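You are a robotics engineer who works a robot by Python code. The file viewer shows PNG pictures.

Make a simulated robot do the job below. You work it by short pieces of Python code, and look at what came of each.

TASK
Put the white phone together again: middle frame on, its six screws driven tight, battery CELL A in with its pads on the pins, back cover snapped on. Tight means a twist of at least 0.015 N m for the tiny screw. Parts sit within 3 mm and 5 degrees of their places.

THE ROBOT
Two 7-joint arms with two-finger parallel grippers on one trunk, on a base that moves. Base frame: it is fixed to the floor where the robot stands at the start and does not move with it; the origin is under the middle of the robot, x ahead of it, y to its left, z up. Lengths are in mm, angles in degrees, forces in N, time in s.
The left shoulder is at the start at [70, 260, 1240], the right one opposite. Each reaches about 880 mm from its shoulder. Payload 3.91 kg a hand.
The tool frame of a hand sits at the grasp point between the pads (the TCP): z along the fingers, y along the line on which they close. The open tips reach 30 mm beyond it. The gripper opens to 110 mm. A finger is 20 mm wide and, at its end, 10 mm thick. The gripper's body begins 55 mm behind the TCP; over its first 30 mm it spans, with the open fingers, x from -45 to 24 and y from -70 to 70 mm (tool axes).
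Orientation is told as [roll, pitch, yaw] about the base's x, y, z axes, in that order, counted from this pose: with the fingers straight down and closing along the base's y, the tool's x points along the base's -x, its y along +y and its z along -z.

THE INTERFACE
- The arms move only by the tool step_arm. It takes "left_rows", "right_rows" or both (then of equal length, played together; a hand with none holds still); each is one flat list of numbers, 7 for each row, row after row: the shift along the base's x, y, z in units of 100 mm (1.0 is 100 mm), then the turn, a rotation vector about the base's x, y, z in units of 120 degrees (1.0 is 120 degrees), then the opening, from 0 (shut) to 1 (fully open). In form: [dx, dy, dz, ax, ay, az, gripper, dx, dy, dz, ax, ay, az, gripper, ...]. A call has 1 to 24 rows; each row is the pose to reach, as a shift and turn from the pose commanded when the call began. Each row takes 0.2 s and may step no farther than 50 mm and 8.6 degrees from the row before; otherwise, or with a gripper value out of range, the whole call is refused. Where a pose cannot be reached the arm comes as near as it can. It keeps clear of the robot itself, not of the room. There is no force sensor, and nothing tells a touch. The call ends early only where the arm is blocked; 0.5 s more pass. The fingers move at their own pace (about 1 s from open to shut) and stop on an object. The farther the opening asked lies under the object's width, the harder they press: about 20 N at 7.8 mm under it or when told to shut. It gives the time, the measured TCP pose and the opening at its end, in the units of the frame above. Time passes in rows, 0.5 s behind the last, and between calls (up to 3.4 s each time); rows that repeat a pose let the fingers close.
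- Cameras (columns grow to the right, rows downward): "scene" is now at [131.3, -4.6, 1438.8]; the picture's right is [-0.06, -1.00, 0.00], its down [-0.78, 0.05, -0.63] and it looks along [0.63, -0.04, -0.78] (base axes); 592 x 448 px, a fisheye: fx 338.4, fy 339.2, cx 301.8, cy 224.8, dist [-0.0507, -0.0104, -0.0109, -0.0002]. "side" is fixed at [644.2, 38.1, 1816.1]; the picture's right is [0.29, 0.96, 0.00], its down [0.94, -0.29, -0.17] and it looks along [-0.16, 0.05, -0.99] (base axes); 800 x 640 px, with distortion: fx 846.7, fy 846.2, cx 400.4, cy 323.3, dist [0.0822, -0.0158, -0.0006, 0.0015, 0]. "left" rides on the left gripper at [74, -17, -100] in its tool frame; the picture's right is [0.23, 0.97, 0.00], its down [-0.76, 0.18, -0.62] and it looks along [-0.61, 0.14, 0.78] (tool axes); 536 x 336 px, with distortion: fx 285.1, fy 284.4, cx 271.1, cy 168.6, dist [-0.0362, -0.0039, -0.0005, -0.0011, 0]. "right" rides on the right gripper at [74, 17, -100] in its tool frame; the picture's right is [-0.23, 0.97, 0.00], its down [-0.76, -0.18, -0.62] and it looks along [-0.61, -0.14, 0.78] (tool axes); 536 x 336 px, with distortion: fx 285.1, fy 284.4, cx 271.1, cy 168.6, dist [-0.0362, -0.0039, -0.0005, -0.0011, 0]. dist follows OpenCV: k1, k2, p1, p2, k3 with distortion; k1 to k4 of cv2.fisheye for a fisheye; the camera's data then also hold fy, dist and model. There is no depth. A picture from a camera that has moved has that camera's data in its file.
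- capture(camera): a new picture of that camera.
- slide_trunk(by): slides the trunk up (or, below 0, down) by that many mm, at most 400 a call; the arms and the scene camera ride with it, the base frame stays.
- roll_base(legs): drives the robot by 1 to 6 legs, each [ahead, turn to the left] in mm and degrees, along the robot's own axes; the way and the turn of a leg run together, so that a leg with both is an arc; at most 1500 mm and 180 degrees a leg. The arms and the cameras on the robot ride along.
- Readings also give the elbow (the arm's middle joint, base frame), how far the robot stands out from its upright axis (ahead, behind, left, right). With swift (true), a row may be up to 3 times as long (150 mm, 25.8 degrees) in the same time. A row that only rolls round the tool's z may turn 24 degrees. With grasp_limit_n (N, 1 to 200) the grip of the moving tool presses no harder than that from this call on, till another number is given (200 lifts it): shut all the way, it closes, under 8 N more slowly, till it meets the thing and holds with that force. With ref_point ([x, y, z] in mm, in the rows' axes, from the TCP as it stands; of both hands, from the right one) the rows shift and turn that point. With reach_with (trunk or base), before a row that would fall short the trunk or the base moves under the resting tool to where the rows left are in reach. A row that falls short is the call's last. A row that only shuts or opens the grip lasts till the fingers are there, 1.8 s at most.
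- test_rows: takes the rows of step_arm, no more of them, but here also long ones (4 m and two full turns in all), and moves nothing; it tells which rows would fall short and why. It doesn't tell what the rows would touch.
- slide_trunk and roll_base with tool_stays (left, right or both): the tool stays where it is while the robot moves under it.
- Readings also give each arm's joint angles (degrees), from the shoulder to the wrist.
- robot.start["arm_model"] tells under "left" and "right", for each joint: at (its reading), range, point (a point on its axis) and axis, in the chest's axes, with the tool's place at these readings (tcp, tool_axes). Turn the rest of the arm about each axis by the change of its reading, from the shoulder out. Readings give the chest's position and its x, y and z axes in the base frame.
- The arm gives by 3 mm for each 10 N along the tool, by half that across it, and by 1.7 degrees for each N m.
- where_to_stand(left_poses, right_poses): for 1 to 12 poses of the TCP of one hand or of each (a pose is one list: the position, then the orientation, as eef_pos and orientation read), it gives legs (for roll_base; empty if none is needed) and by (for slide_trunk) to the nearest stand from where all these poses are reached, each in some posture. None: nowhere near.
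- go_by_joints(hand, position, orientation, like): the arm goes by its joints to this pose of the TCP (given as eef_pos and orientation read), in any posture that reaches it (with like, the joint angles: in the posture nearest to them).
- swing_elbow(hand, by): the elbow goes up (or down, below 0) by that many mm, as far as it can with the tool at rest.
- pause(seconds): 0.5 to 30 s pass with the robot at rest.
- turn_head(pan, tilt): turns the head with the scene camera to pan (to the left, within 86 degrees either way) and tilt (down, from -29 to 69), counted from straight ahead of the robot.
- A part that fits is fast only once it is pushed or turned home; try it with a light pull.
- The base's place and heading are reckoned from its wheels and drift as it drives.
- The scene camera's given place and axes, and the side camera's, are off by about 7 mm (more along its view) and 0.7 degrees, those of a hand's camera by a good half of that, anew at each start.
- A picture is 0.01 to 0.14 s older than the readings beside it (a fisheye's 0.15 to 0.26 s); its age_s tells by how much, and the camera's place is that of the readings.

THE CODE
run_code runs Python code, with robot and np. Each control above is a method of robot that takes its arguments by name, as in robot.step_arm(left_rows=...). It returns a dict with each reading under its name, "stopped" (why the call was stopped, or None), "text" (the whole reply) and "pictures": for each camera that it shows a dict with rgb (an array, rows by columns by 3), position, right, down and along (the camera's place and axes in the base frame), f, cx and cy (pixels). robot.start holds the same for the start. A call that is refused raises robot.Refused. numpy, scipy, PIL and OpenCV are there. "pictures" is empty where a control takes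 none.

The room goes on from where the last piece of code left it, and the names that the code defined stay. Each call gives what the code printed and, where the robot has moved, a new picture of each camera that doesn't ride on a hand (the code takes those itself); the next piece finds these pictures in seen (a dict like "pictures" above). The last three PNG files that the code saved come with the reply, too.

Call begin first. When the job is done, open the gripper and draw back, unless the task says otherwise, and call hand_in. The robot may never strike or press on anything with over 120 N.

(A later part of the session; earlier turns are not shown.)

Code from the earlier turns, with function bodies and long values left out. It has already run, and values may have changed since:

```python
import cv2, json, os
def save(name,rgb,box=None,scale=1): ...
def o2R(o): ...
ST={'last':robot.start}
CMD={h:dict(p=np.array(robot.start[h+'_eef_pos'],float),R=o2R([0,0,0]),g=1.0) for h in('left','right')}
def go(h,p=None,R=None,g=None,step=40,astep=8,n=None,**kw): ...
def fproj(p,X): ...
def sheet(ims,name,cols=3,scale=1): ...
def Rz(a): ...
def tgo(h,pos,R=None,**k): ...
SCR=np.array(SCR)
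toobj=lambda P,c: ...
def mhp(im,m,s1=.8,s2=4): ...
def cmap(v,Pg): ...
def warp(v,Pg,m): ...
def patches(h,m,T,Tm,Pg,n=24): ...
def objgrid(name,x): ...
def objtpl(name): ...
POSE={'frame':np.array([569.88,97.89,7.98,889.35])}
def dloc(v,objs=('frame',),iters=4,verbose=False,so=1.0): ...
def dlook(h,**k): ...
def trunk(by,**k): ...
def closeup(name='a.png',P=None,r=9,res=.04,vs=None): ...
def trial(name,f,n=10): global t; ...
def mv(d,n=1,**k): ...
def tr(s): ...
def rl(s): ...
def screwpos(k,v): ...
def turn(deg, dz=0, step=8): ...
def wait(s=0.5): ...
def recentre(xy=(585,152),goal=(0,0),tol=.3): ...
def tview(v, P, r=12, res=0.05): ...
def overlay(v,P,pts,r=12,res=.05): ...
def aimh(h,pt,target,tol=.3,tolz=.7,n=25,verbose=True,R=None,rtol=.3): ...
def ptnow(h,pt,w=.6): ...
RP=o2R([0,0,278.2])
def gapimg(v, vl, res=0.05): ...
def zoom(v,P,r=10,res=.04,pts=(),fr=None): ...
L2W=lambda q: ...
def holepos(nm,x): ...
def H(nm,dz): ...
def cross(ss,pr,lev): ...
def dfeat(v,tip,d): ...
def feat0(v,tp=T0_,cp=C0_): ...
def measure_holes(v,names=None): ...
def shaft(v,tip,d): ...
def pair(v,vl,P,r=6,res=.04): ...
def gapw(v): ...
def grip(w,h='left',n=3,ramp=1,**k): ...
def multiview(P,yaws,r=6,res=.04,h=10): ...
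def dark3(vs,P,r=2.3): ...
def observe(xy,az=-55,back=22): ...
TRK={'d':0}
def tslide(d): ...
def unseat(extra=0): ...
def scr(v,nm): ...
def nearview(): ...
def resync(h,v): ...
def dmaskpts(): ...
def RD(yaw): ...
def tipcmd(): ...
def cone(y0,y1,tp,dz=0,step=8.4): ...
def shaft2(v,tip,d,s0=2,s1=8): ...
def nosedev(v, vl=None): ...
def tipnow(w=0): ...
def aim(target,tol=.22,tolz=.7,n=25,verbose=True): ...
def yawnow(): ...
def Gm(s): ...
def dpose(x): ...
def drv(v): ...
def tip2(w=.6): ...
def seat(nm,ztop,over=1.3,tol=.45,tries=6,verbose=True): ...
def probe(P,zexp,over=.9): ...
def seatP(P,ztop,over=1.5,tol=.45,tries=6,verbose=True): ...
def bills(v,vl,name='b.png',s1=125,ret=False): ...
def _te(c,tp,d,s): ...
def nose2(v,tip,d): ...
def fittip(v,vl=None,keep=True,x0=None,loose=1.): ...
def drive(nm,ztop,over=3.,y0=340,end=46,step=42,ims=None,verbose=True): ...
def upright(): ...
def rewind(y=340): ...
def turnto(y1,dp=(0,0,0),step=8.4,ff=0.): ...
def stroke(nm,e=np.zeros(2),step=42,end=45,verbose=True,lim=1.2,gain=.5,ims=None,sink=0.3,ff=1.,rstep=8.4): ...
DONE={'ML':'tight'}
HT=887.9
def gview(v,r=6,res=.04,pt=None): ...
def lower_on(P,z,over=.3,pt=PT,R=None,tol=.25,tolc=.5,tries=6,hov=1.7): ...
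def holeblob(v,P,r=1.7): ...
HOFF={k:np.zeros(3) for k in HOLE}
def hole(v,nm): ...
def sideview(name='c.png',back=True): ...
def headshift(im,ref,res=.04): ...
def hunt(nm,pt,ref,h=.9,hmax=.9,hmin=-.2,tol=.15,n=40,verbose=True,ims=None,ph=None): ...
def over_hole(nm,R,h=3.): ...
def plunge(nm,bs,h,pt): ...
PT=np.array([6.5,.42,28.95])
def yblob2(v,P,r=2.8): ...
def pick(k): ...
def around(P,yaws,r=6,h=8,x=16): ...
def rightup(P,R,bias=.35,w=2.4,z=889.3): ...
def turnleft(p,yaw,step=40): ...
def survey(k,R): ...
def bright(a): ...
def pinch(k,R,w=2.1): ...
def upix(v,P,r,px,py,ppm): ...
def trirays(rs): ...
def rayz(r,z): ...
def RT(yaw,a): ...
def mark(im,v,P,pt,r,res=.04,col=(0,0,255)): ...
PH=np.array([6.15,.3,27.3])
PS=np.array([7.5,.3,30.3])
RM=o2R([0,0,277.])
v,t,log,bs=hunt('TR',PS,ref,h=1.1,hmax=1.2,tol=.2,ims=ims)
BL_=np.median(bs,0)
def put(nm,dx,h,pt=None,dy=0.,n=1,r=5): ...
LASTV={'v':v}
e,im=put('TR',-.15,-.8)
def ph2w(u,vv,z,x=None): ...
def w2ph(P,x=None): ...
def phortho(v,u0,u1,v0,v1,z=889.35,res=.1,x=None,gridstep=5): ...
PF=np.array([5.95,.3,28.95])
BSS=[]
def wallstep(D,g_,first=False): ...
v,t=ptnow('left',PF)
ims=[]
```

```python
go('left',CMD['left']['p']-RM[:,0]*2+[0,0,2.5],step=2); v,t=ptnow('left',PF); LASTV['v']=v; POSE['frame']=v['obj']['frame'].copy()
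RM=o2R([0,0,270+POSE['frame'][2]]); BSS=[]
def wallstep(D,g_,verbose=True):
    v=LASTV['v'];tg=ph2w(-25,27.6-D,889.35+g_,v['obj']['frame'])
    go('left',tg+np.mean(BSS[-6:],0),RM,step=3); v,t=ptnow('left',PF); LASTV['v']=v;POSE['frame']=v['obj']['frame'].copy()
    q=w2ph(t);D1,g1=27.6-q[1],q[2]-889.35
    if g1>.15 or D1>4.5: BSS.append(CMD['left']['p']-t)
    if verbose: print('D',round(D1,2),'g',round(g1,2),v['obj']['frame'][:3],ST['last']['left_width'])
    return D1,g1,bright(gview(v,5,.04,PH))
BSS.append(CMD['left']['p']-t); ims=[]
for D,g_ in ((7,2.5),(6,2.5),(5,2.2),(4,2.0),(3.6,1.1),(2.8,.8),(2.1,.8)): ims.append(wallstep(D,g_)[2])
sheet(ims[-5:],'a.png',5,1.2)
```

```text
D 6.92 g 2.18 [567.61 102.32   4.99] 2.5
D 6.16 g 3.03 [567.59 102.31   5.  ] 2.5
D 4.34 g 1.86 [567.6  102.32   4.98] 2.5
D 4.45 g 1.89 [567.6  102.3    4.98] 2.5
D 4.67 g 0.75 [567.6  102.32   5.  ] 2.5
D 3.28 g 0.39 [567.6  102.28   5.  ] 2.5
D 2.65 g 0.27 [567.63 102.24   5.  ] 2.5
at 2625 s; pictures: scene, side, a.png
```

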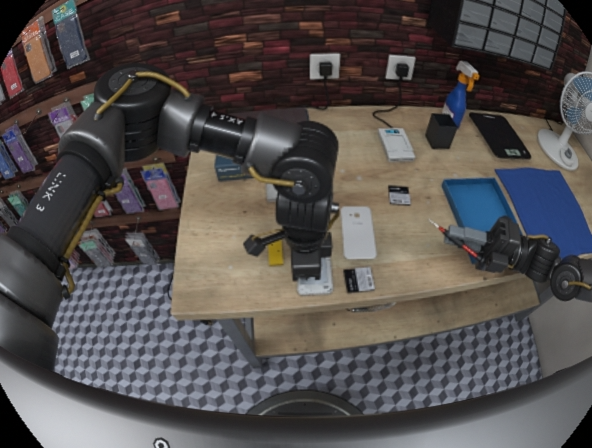

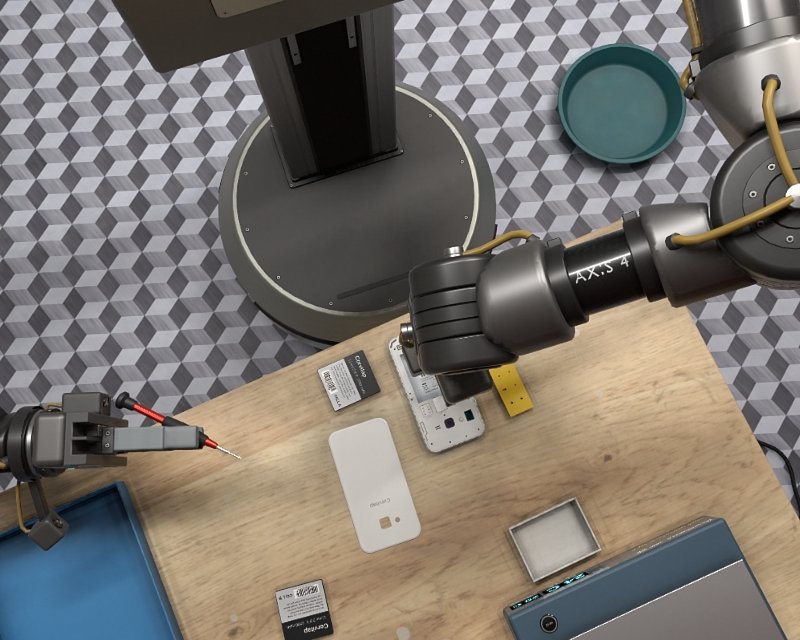

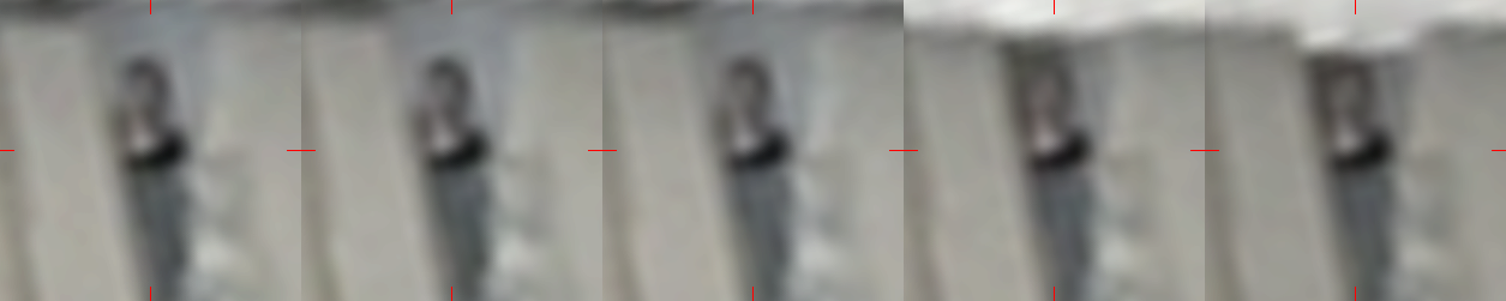

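```python
ims=[ims[-1]]
for D,g_ in ((1.7,1.0),(1.5,1.7)):
    D1,g1,im=wallstep(D,g_); ims.append(im)
    if D1<1.5: break
sheet(ims,'a.png',3,1.6)
```

```text
D 1.9 g 1.14 [567.62 102.25   5.02] 2.5
D 1.01 g 2.02 [567.63 102.24   5.  ] 2.5
at 2627 s; pictures: scene, side, a.png
```

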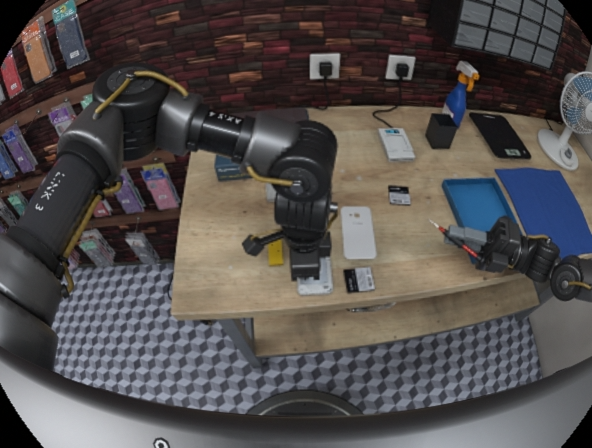

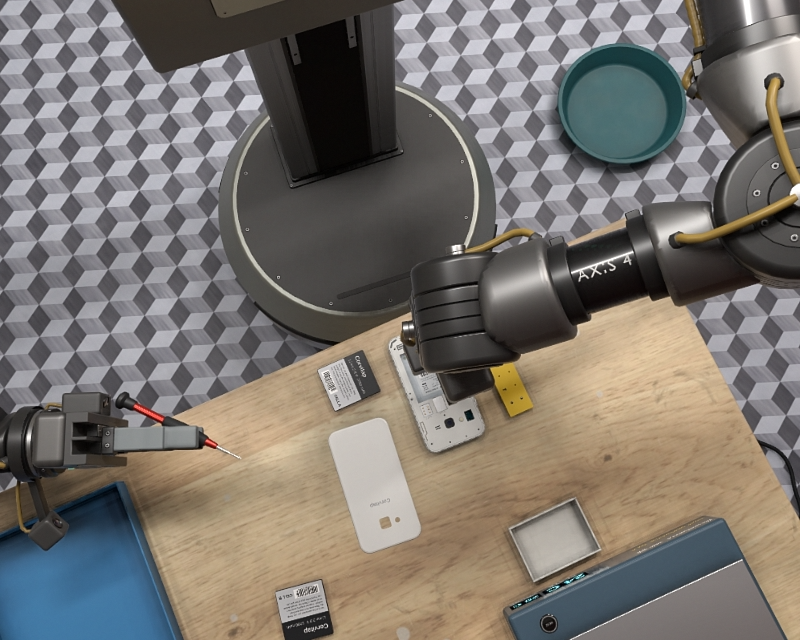

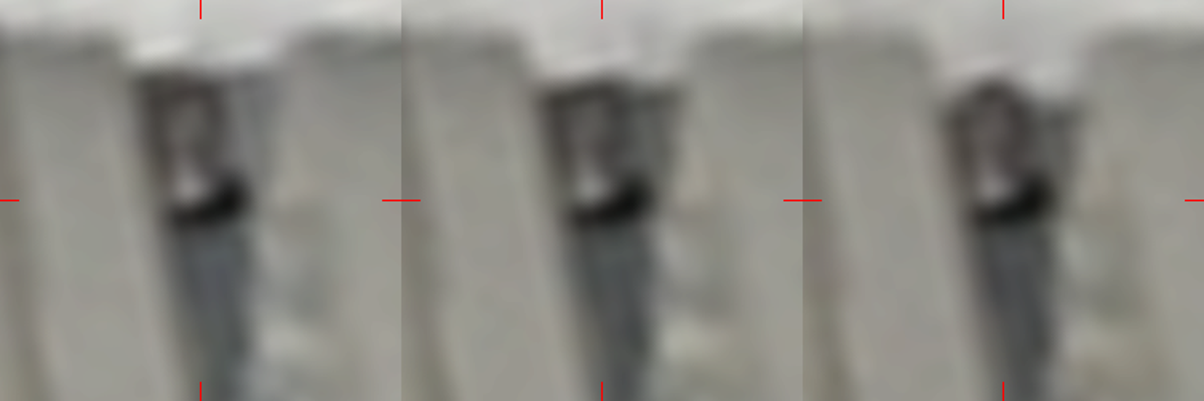

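```python
ims=[]
wallstep(3.6,1.9); ims.append(wallstep(3.2,.45)[2])
for D,g_ in ((2.2,.4),(1.5,.4)):
    D1,g1,im=wallstep(D,g_); ims.append(im)
    if D1<1.7: break
sheet(ims,'a.png',3,1.6)
```

```text
D 2.54 g 1.69 [567.62 102.25   5.  ] 2.5
D 2.75 g 0.53 [567.61 102.24   5.  ] 2.5
D 2.06 g 0.45 [567.63 102.26   4.99] 2.5
D 2.06 g 0.43 [567.62 102.27   4.99] 2.5
at 2631 s; pictures: scene, side, a.png
```

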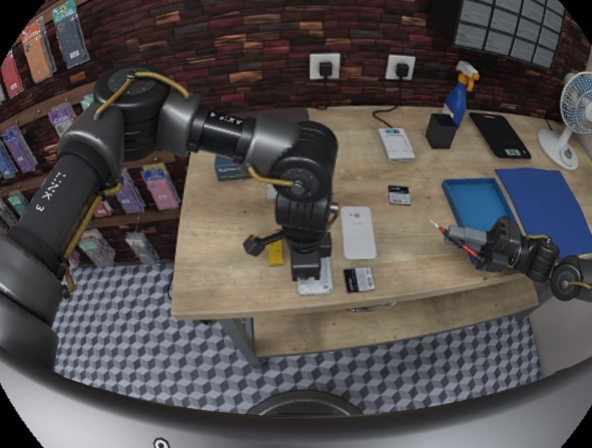

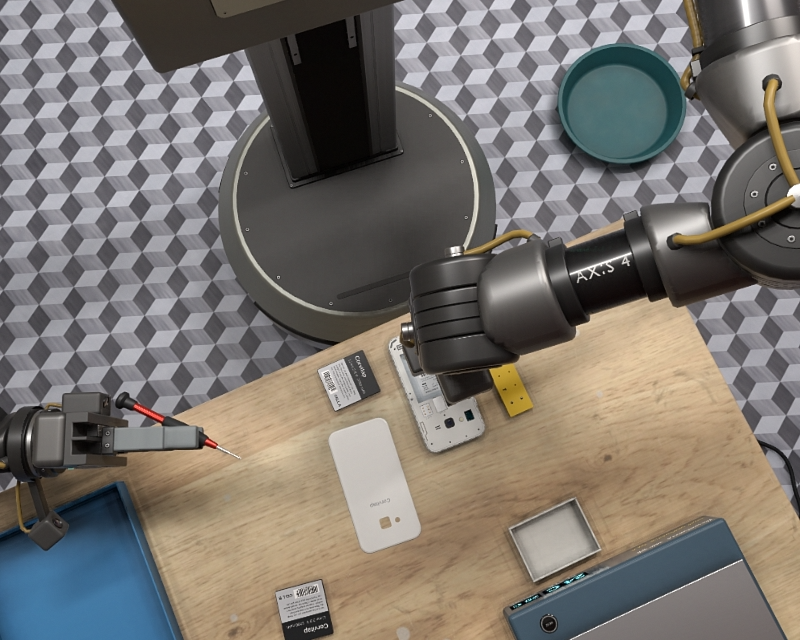

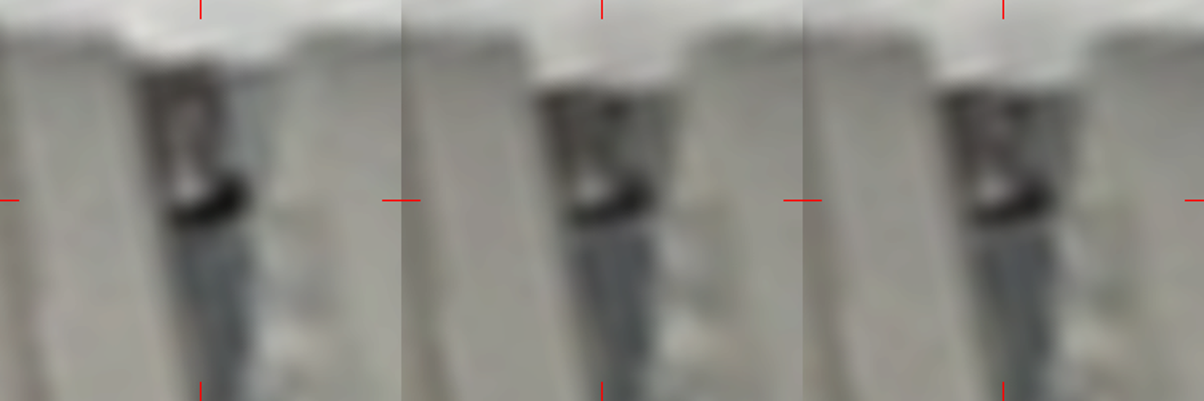

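```python
def nudge(dx,dz=0.):
    go('left',CMD['left']['p']+RM[:,0]*dx+[0,0,dz],step=3); v,t=ptnow('left',PF); LASTV['v']=v;POSE['frame']=v['obj']['frame'].copy()
    q=w2ph(t);D1,g1=27.6-q[1],q[2]-889.35; print('D',round(D1,2),'g',round(g1,2),v['obj']['frame'][:3],ST['last']['left_width'])
    return D1,g1,bright(gview(v,5,.04,PH))
ims=[ims[-1]]
for k in range(3):
    D1,g1,im=nudge(.6); ims.append(im)
    if D1<1.5: break
sheet(ims,'a.png',4,1.4)
```

```text
D 1.32 g 1.31 [567.63 102.3    4.98] 2.5
at 2632 s; pictures: scene, side, a.png
```

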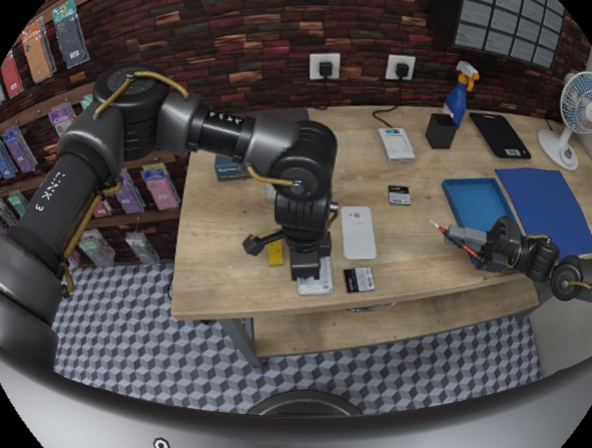

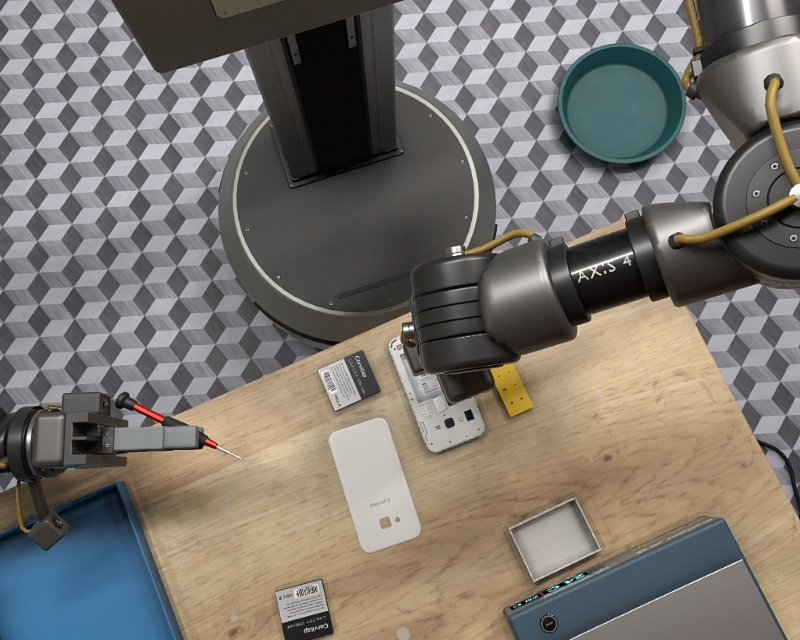

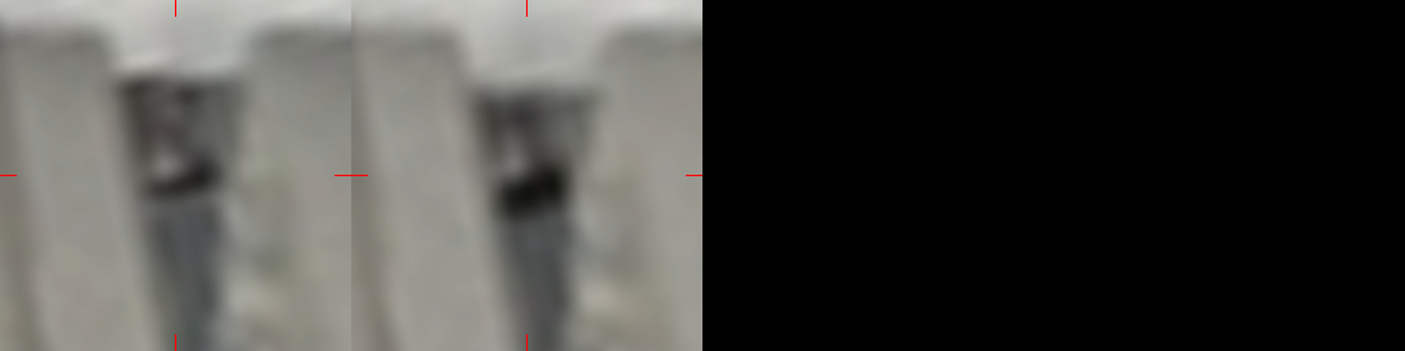

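```python
ims=[ims[-1]]
for k in range(3):
    D1,g1,im=nudge(.65,-.1); ims.append(im)
    if D1<.8: break
go('left',CMD['left']['p']-RM[:,0]*6+[0,0,1.5],step=3); v,t=ptnow('left',PF); LASTV['v']=v; ims.append(bright(gview(v,5,.04,PH)))
sheet(ims,'a.png',len(ims),1.4)
```

```text
D 0.19 g 1.1 [567.61 102.26   5.02] 2.5
at 2635 s; pictures: scene, side, a.png
```

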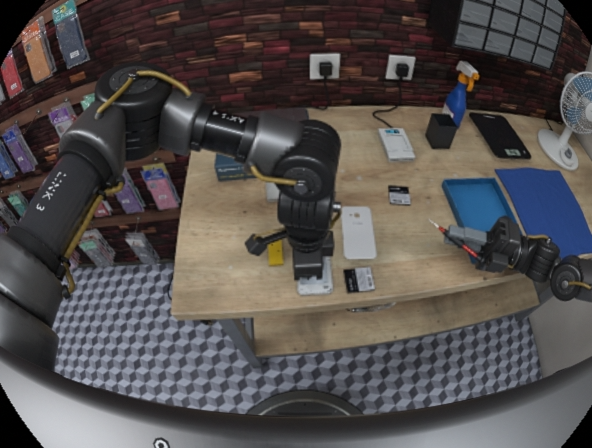

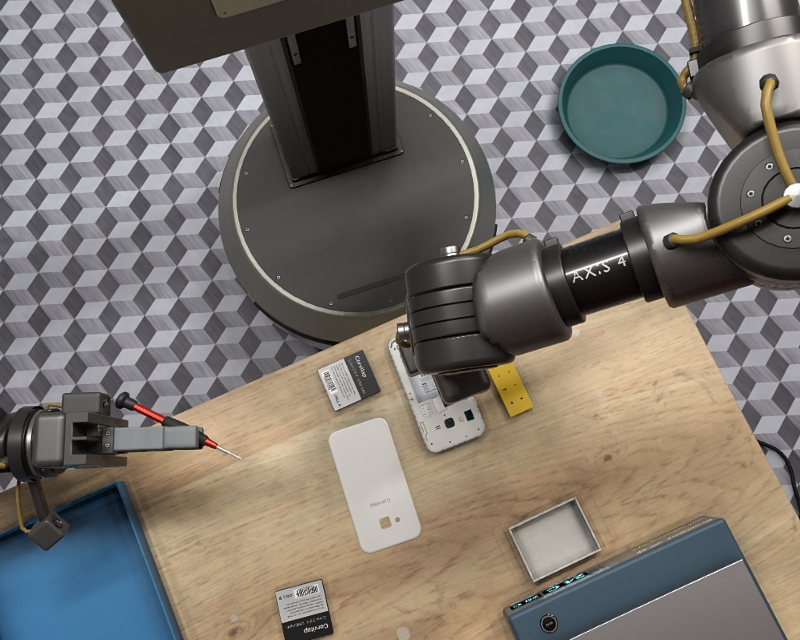

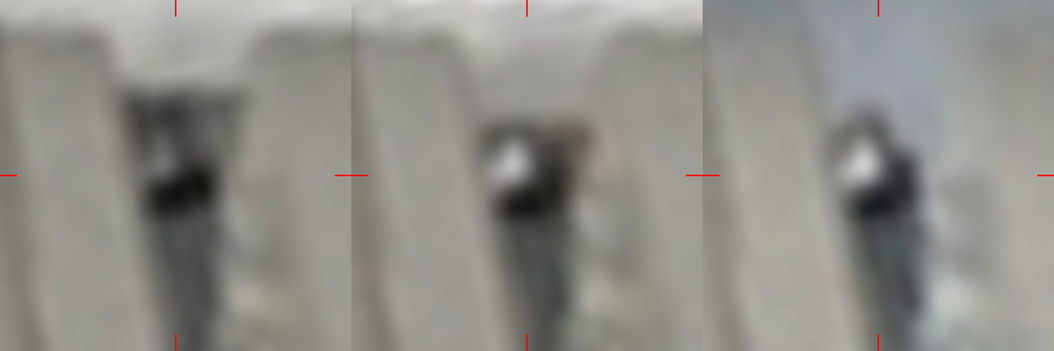

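```python
vl,vr=sideview()
```

```text
at 2646 s; pictures: scene, side, c.png
```

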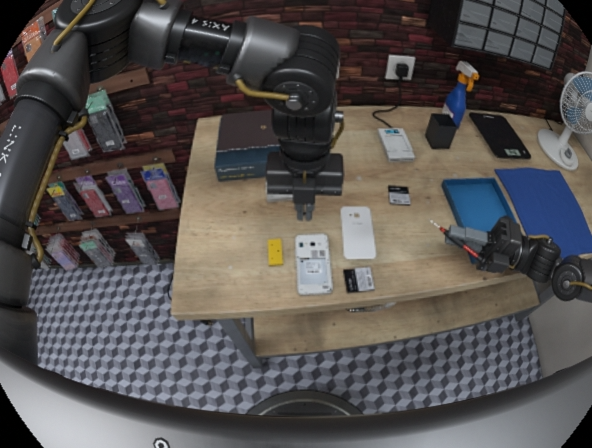

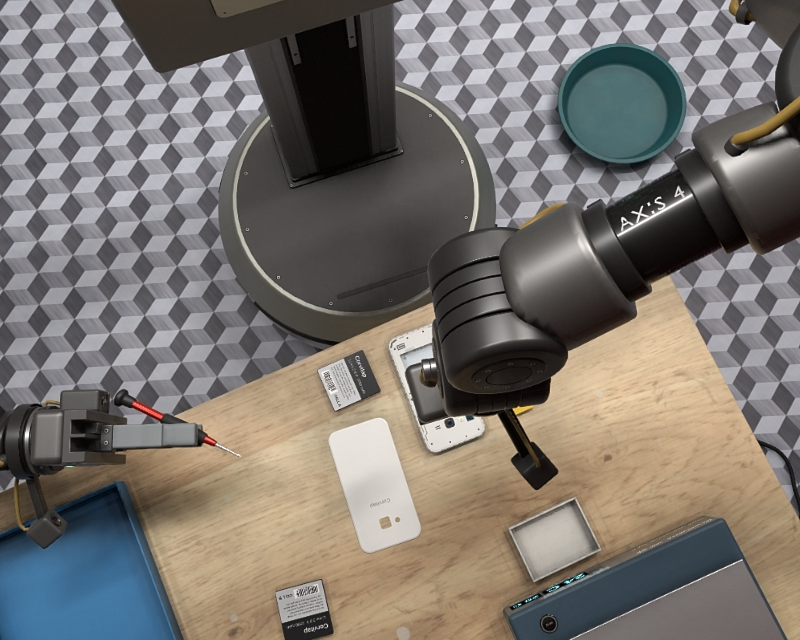

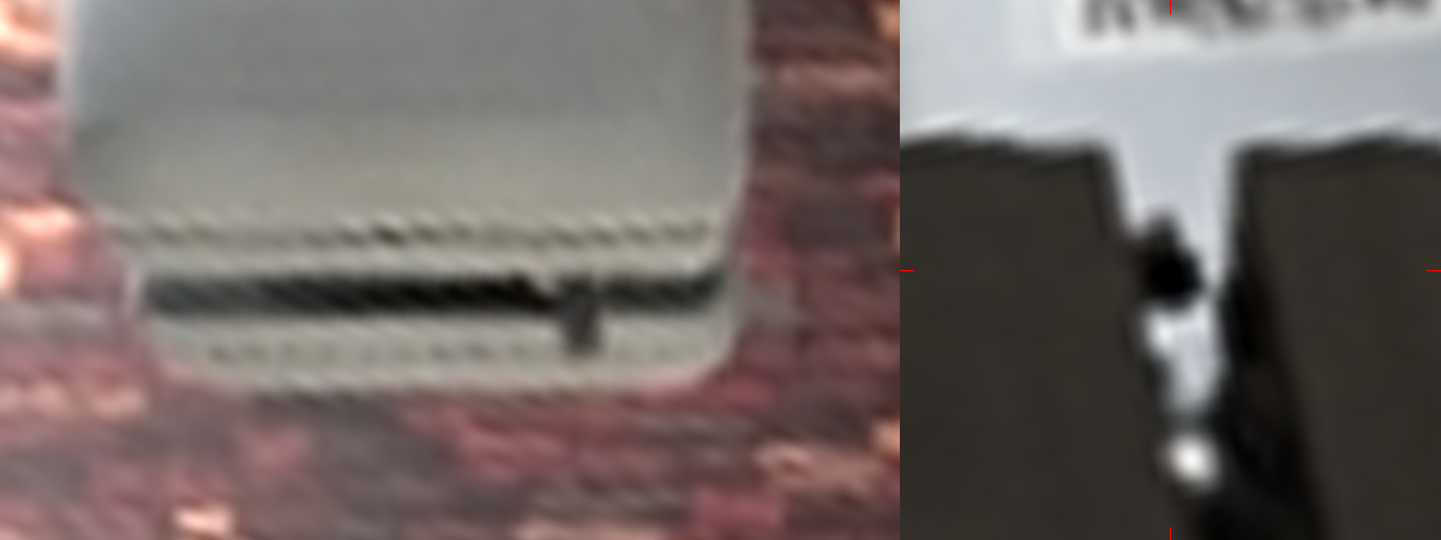

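```python
PH=np.array([6.05,.28,27.3]);PS=np.array([6.35,.28,30.85]);RM=o2R([0,0,270+POSE['frame'][2]])
HOFF['TR']=RM@[.2,0,0]
v,t=over_hole('TR',RM); ref=gview(v,4,.04,PH); ims=[]
v,t,log,bs=hunt('TR',PS,ref,h=.9,hmax=.9,tol=.3,ims=ims,n=25); sheet([bright(a) for a in ims[-16:]],'a.png',8); print(v['obj']['frame'])
```

```text
aim left 1 [626.61  81.19 895.87] err [-0.31 -0.83 -0.33] [ 0.25 -0.1   0.02]
aim left 2 [626.24  80.13 891.64] err [ 0.07  0.23 -0.1 ] [0. 0. 0.]
[[-0.24 -0.09  3.12 -0.08  0.    0.95]
 [ 0.18 -0.04 -0.05 -0.04  0.88  0.97]]
[567.77 101.93   4.76 889.35]
at 2656 s; pictures: scene, side, a.png
```

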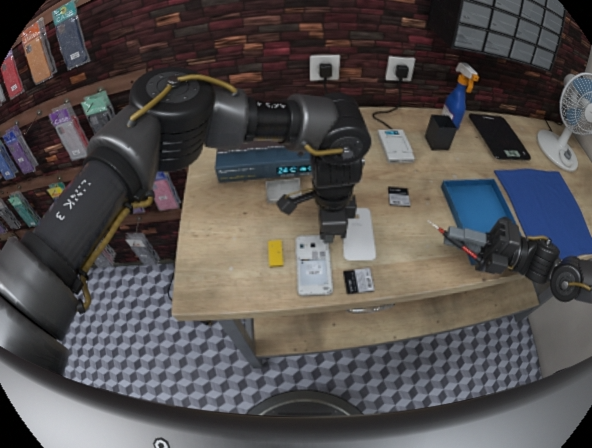

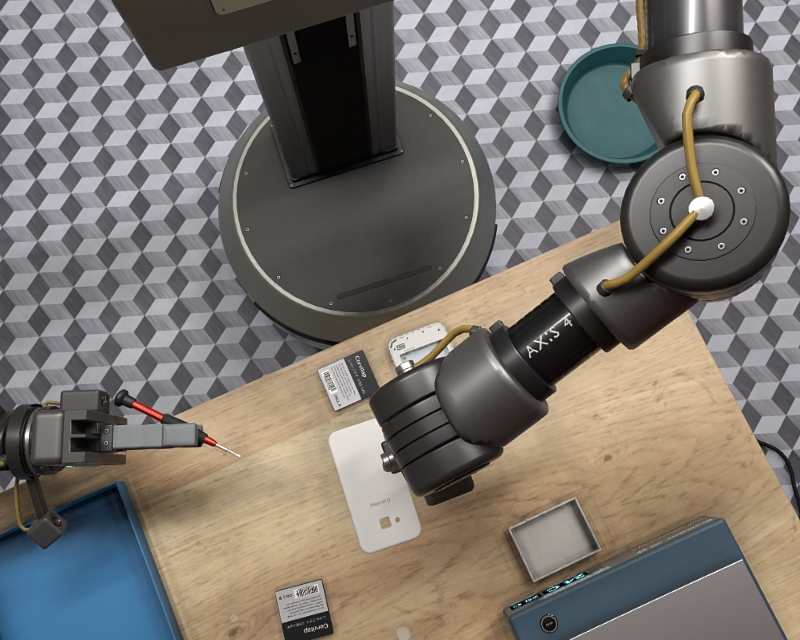

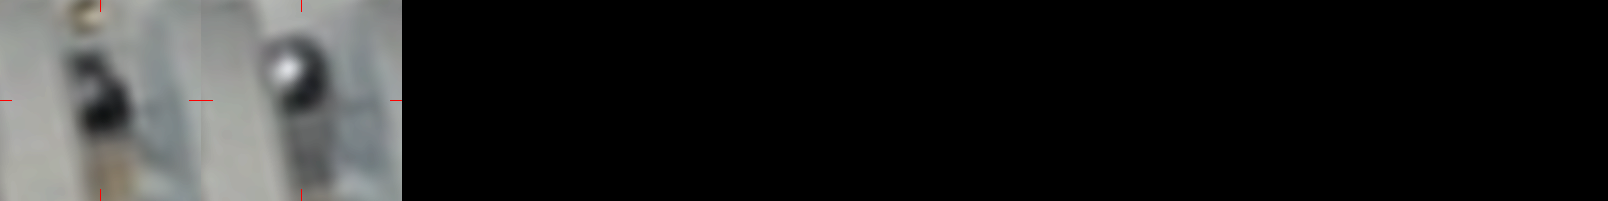

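```python
def release(nm):
    print(grip(7,'left',n=4)); v,t=ptnow('left',PS); ims=[bright(gview(v,5,.04,PH))]
    go('left',CMD['left']['p']+[0,0,4],step=2); go('left',CMD['left']['p']+[0,0,8]-CMD['left']['R'][:,0]*6); v,t=ptnow('left',PS); POSE['frame']=v['obj']['frame'].copy(); print(POSE['frame'])
    ims+=[zoom(v,holepos(k,POSE['frame'])+[0,0,.5],5,.04)[0] for k in (nm,'MR')]
    sheet(ims,'a.png',3,1.2); DONE[nm]='placed'
release('TR')
LEFTS=[0,1]; v=survey(1,RP); save('b.png',zoom(v,np.array([598,181,888.]),22,.05)[0])
```

```text
7.0
[567.7  101.99   4.72 889.35]
0 [605.33 189.3  888.35] [605.37 189.   888.35] [605.02 189.15 888.35]
1 [607.05 177.46 888.35] [607.17 177.25 888.35] [606.82 177.37 888.35]
at 2662 s; pictures: scene, side, a.png, b.png
```

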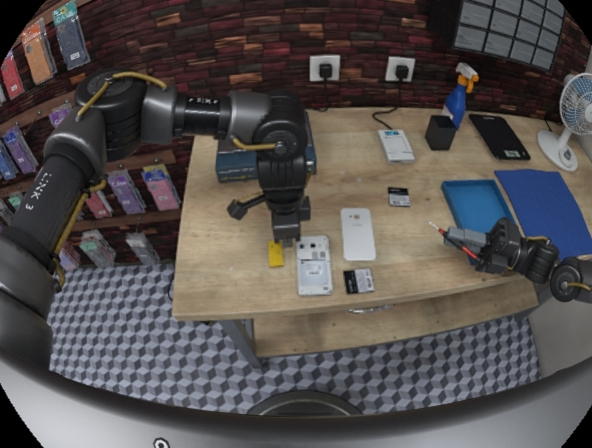

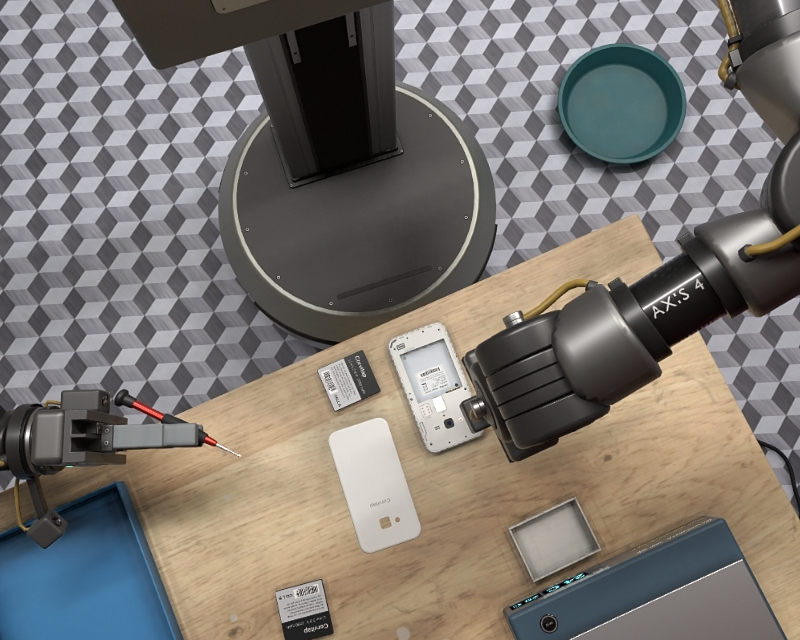

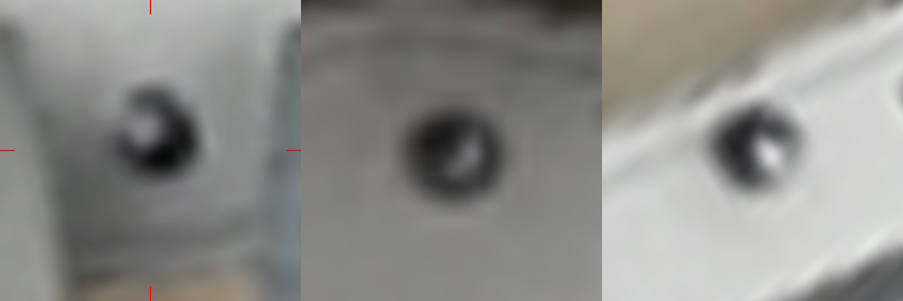

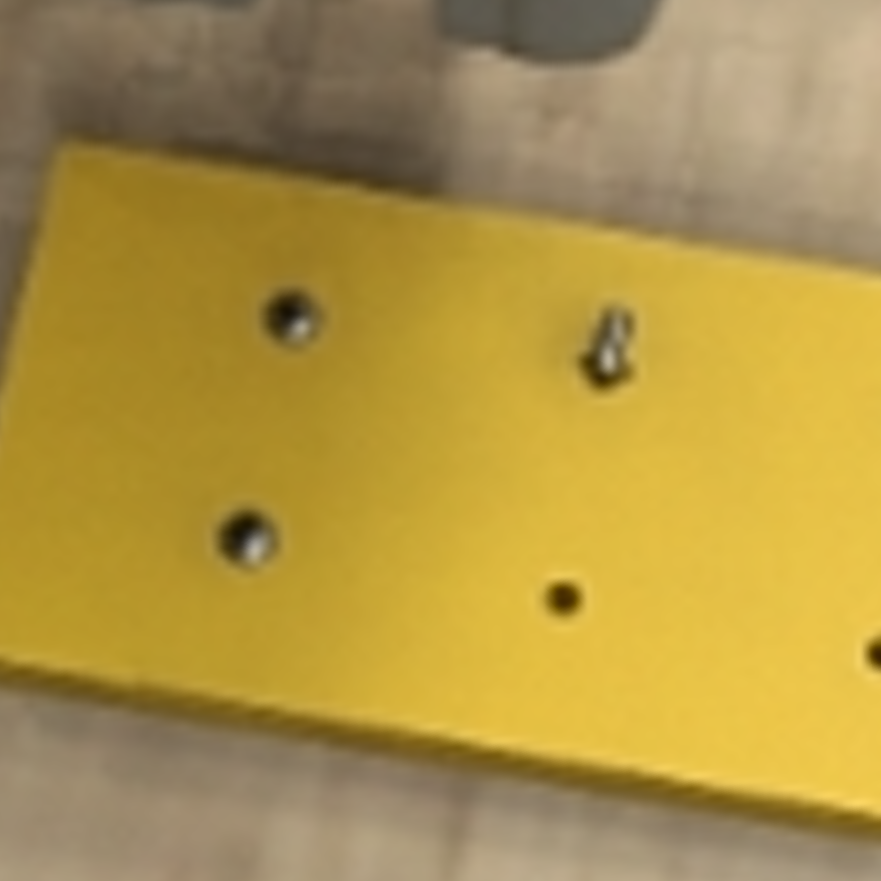

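```python
v,t,ims=pinch(1,RP,2.3); sheet([bright(a) for a in ims],'a.png',2,1.4)
```

```text
lowered [-0.54 -0.07 -0.01] 887.91
pinch 2.5
[-0.12 -0.45 -0.67]
at 2678 s; pictures: scene, side, a.png
```

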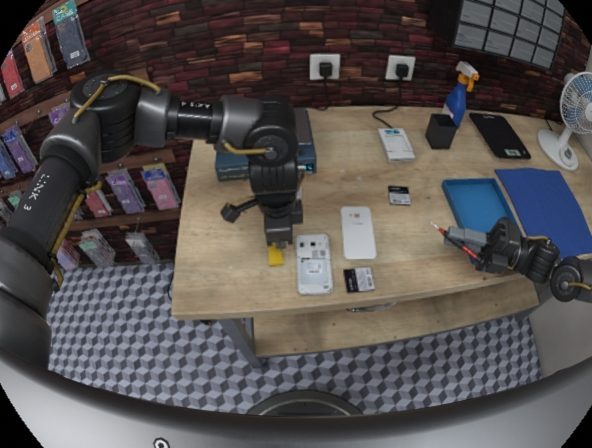

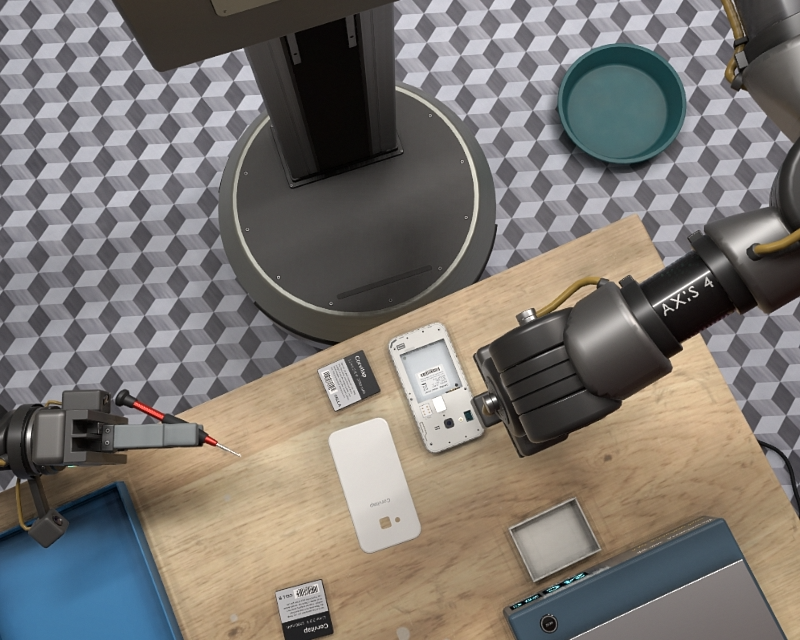

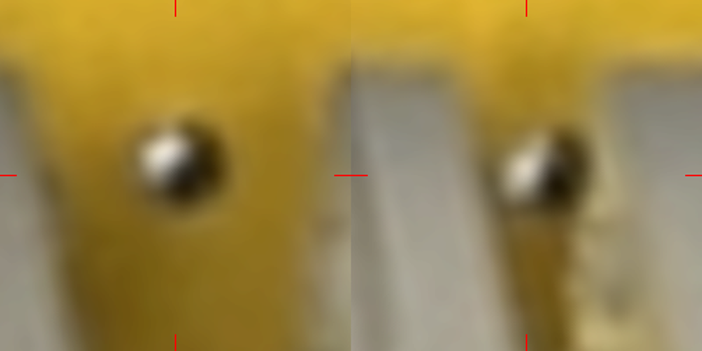

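```python
def unpinch():
    grip(5.8,'left',n=4); tslide(-TRK['d']); go('left',CMD['left']['p']+[0,0,2])
def pinch(k,R,w=2.3,over=2.4):
    grip(5.8,'left',n=4) if abs(CMD['left']['g']*110-5.8)>.5 else None
    P=SCR[k];go('left',P+[0,0,4]-R@PT,R)
    v,t=aimh('left',PT,P+[0,0,1.5],tol=1,tolz=1,R=R,n=3,verbose=False)
    o=yblob2(v,P); 
    v,t=lower_on(P,HT,over=over,pt=PT,R=R,tolc=.25); ims=[gview(v,5)]
    wd=grip(w,'left',n=5,grasp_limit_n=3); v,t=ptnow('left',PT); e=v['R'].T@(t-np.r_[P[:2],HT]); print('pinch',wd,e); ims.append(gview(v,5))
    return v,e,ims
ims=[]
for k in range(3):
    unpinch(); v,e,im=pinch(1,RP); ims+=im
    if e[2]>-.25: break
sheet([bright(a) for a in ims],'a.png',len(ims),1.2)
```

```text
lowered [-0.13 -0.4  -0.03] 887.93
lowered [-0.38  0.22 -0.02] 887.92
pinch 2.8 [-0.37  0.84 -0.03]
at 2738 s; pictures: scene, side, a.png
```

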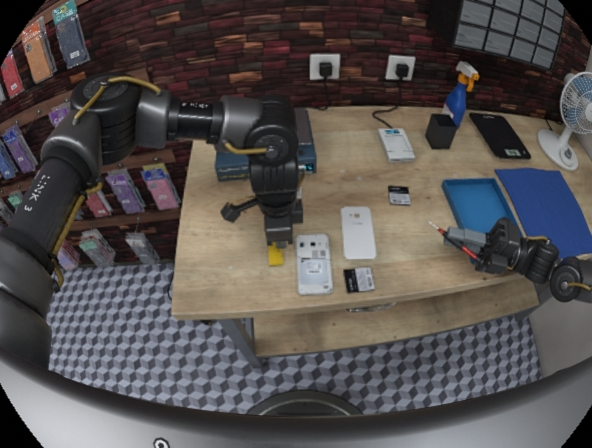

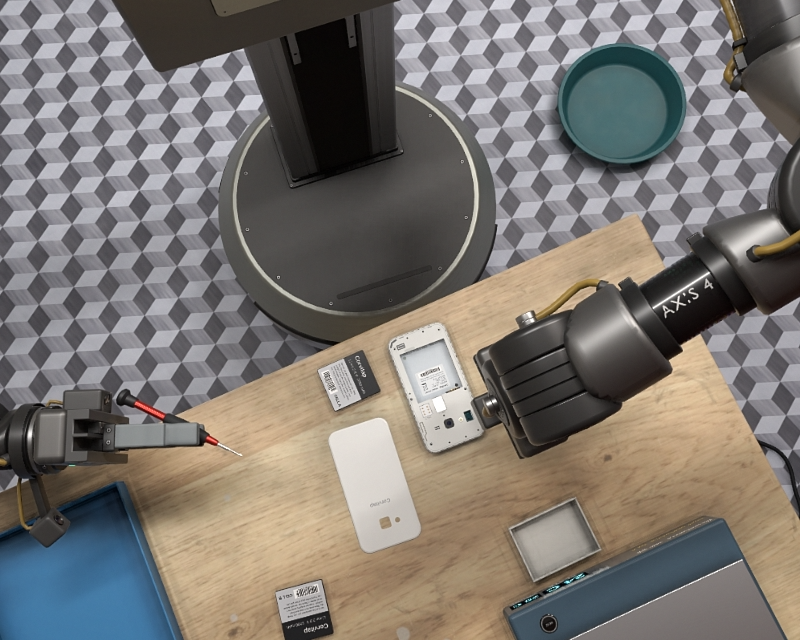

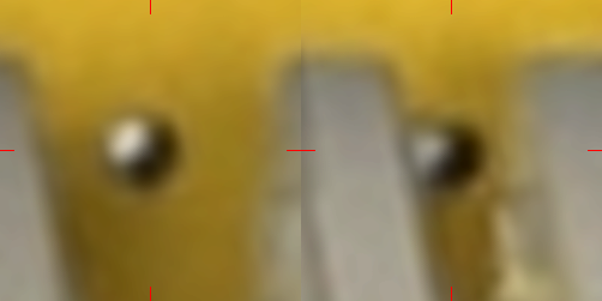

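```python
P=SCR[1];ims=[gview(v,5)]
tslide(2.2); v,t=ptnow('left',PT); print(v['R'].T@(t-np.r_[P[:2],HT]),ST['last']['left_width']); ims.append(gview(v,5))
if ST['last']['left_width']<2.75:
    tslide(6); v,t=ptnow('left',PT); print(v['R'].T@(t-np.r_[P[:2],HT]),ST['last']['left_width']); ims.append(gview(v,5))
sheet([bright(a) for a in ims],'a.png',len(ims),1.2)
```

```text
[-0.03  0.16 -0.05] 2.3
[-0.37  0.3  -5.29] 2.2
at 2741 s; pictures: scene, side, a.png
```

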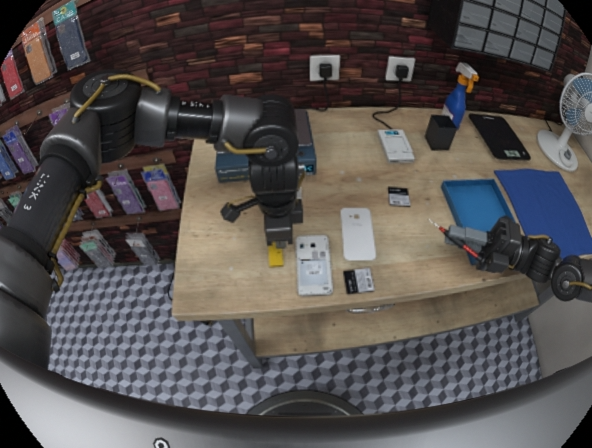

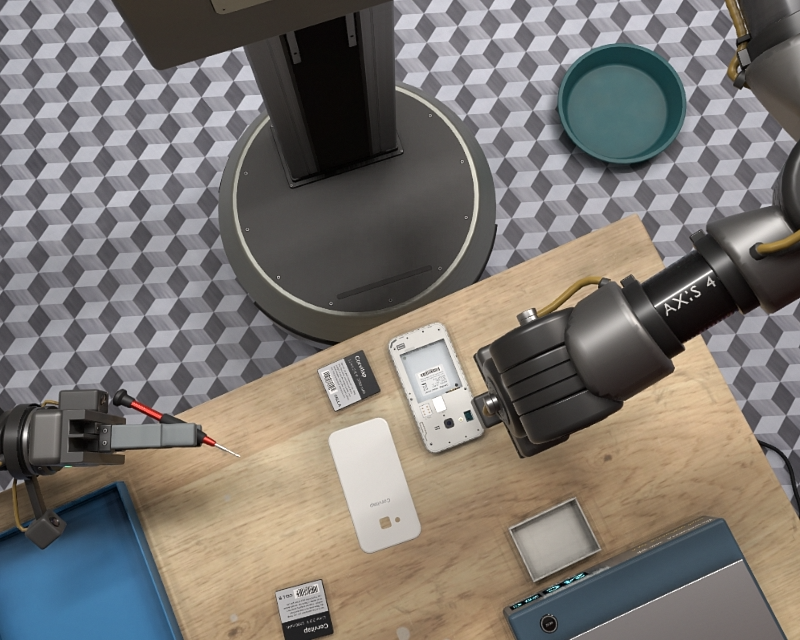

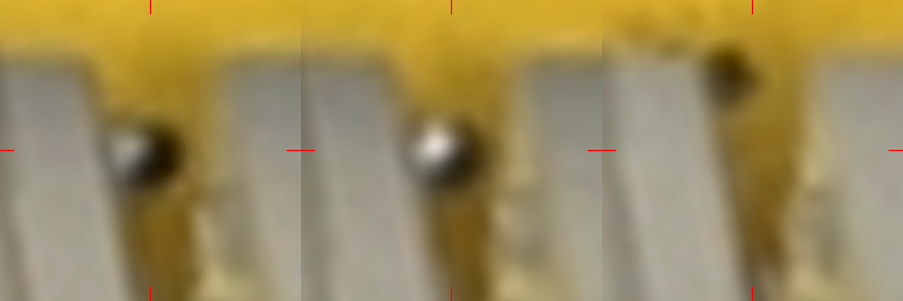

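```python
go('left',CMD['left']['p']+[0,0,8],step=4); tslide(-TRK['d'])
C=np.array([600,180,888.35]); vs,i2=around(C,[278,188,98],r=20,x=30); sheet([bright(a) for a in i2],'b.png',3,.5)
```

```text
at 2751 s; pictures: scene, side, b.png
```

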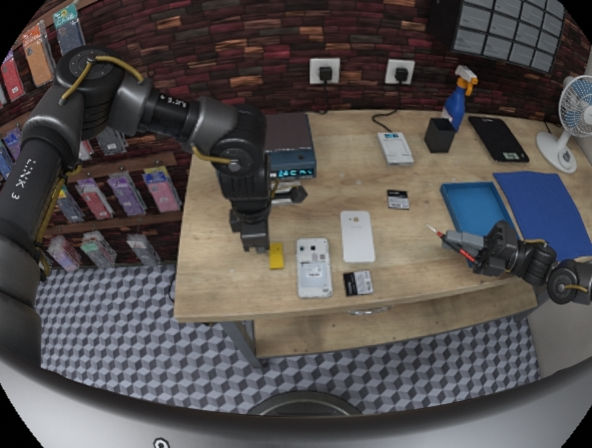

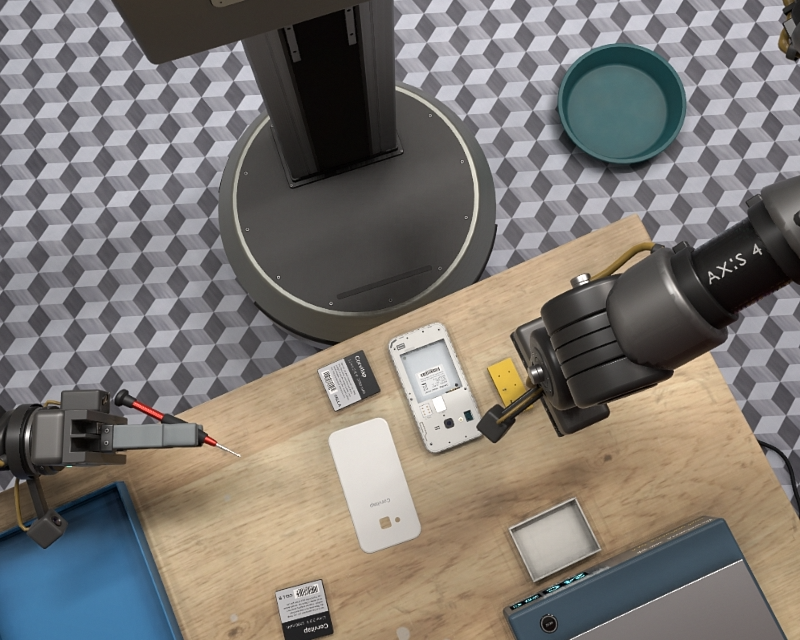

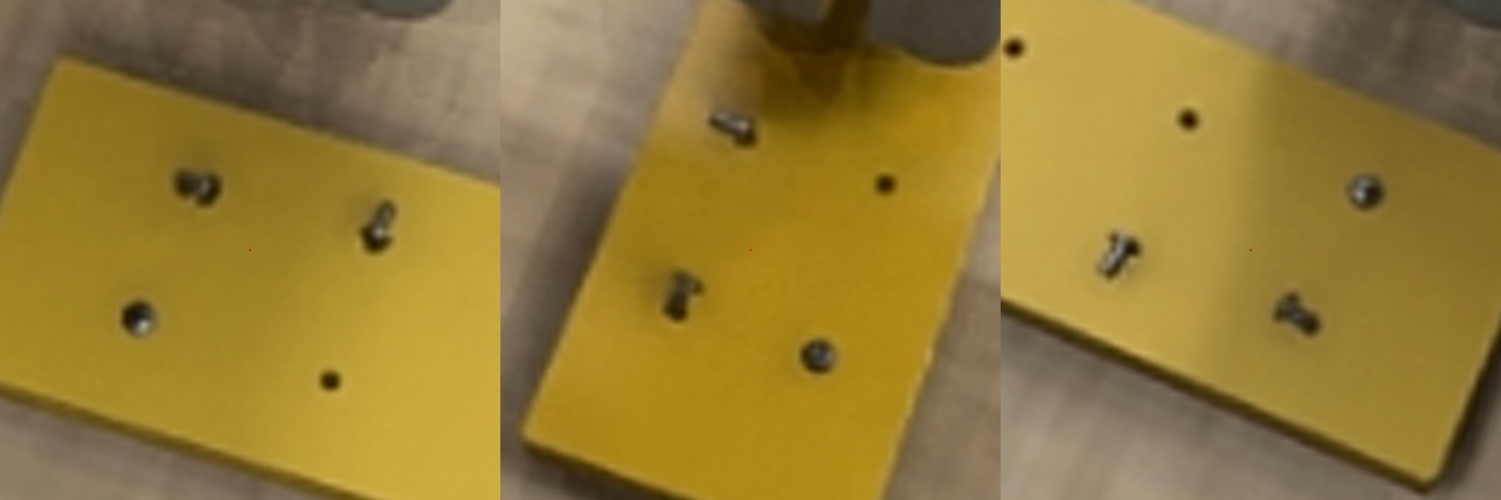

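```python
pa=[[(378,237),(247,132),(127,246)],[(387,208),(216,120),(108,268)]];pb=[[(207,188),(188,285),(290,308)],[(184,184),(178,308),(309,323)]]
LY={}
for nm_,pp in(('A',pa),('B',pb)):
    LY[nm_]=[trirays([upix(vs[i],C,20,*q,12.5) for i,q in enumerate(p)]) for p in pp];print(nm_,LY[nm_])
ims=[bright(zoom(v,(LY[k][0][0]+LY[k][1][0])/2,4,.02,[LY[k][0][0],LY[k][1][0]])[0]) for k in 'AB' for v in vs]
sheet(ims,'a.png',3)
for k in 'AB':
    d=LY[k][0][0]-LY[k][1][0];az=np.degrees(np.arctan2(d[1],d[0]));print(k,az%360)
```

```text
A [(array([591.36, 174.89, 888.89]), [0.23, 0.14, 0.24]), (array([591.57, 172.39, 889.39]), [0.06, 0.16, 0.13])]
B [(array([605.31, 177.24, 889.54]), [0.13, 0.07, 0.12]), (array([607.17, 177.32, 888.61]), [0.05, 0.1, 0.07])]
A 94.88598808952325
B 182.56422911255495
at 2751 s; pictures: a.png
```

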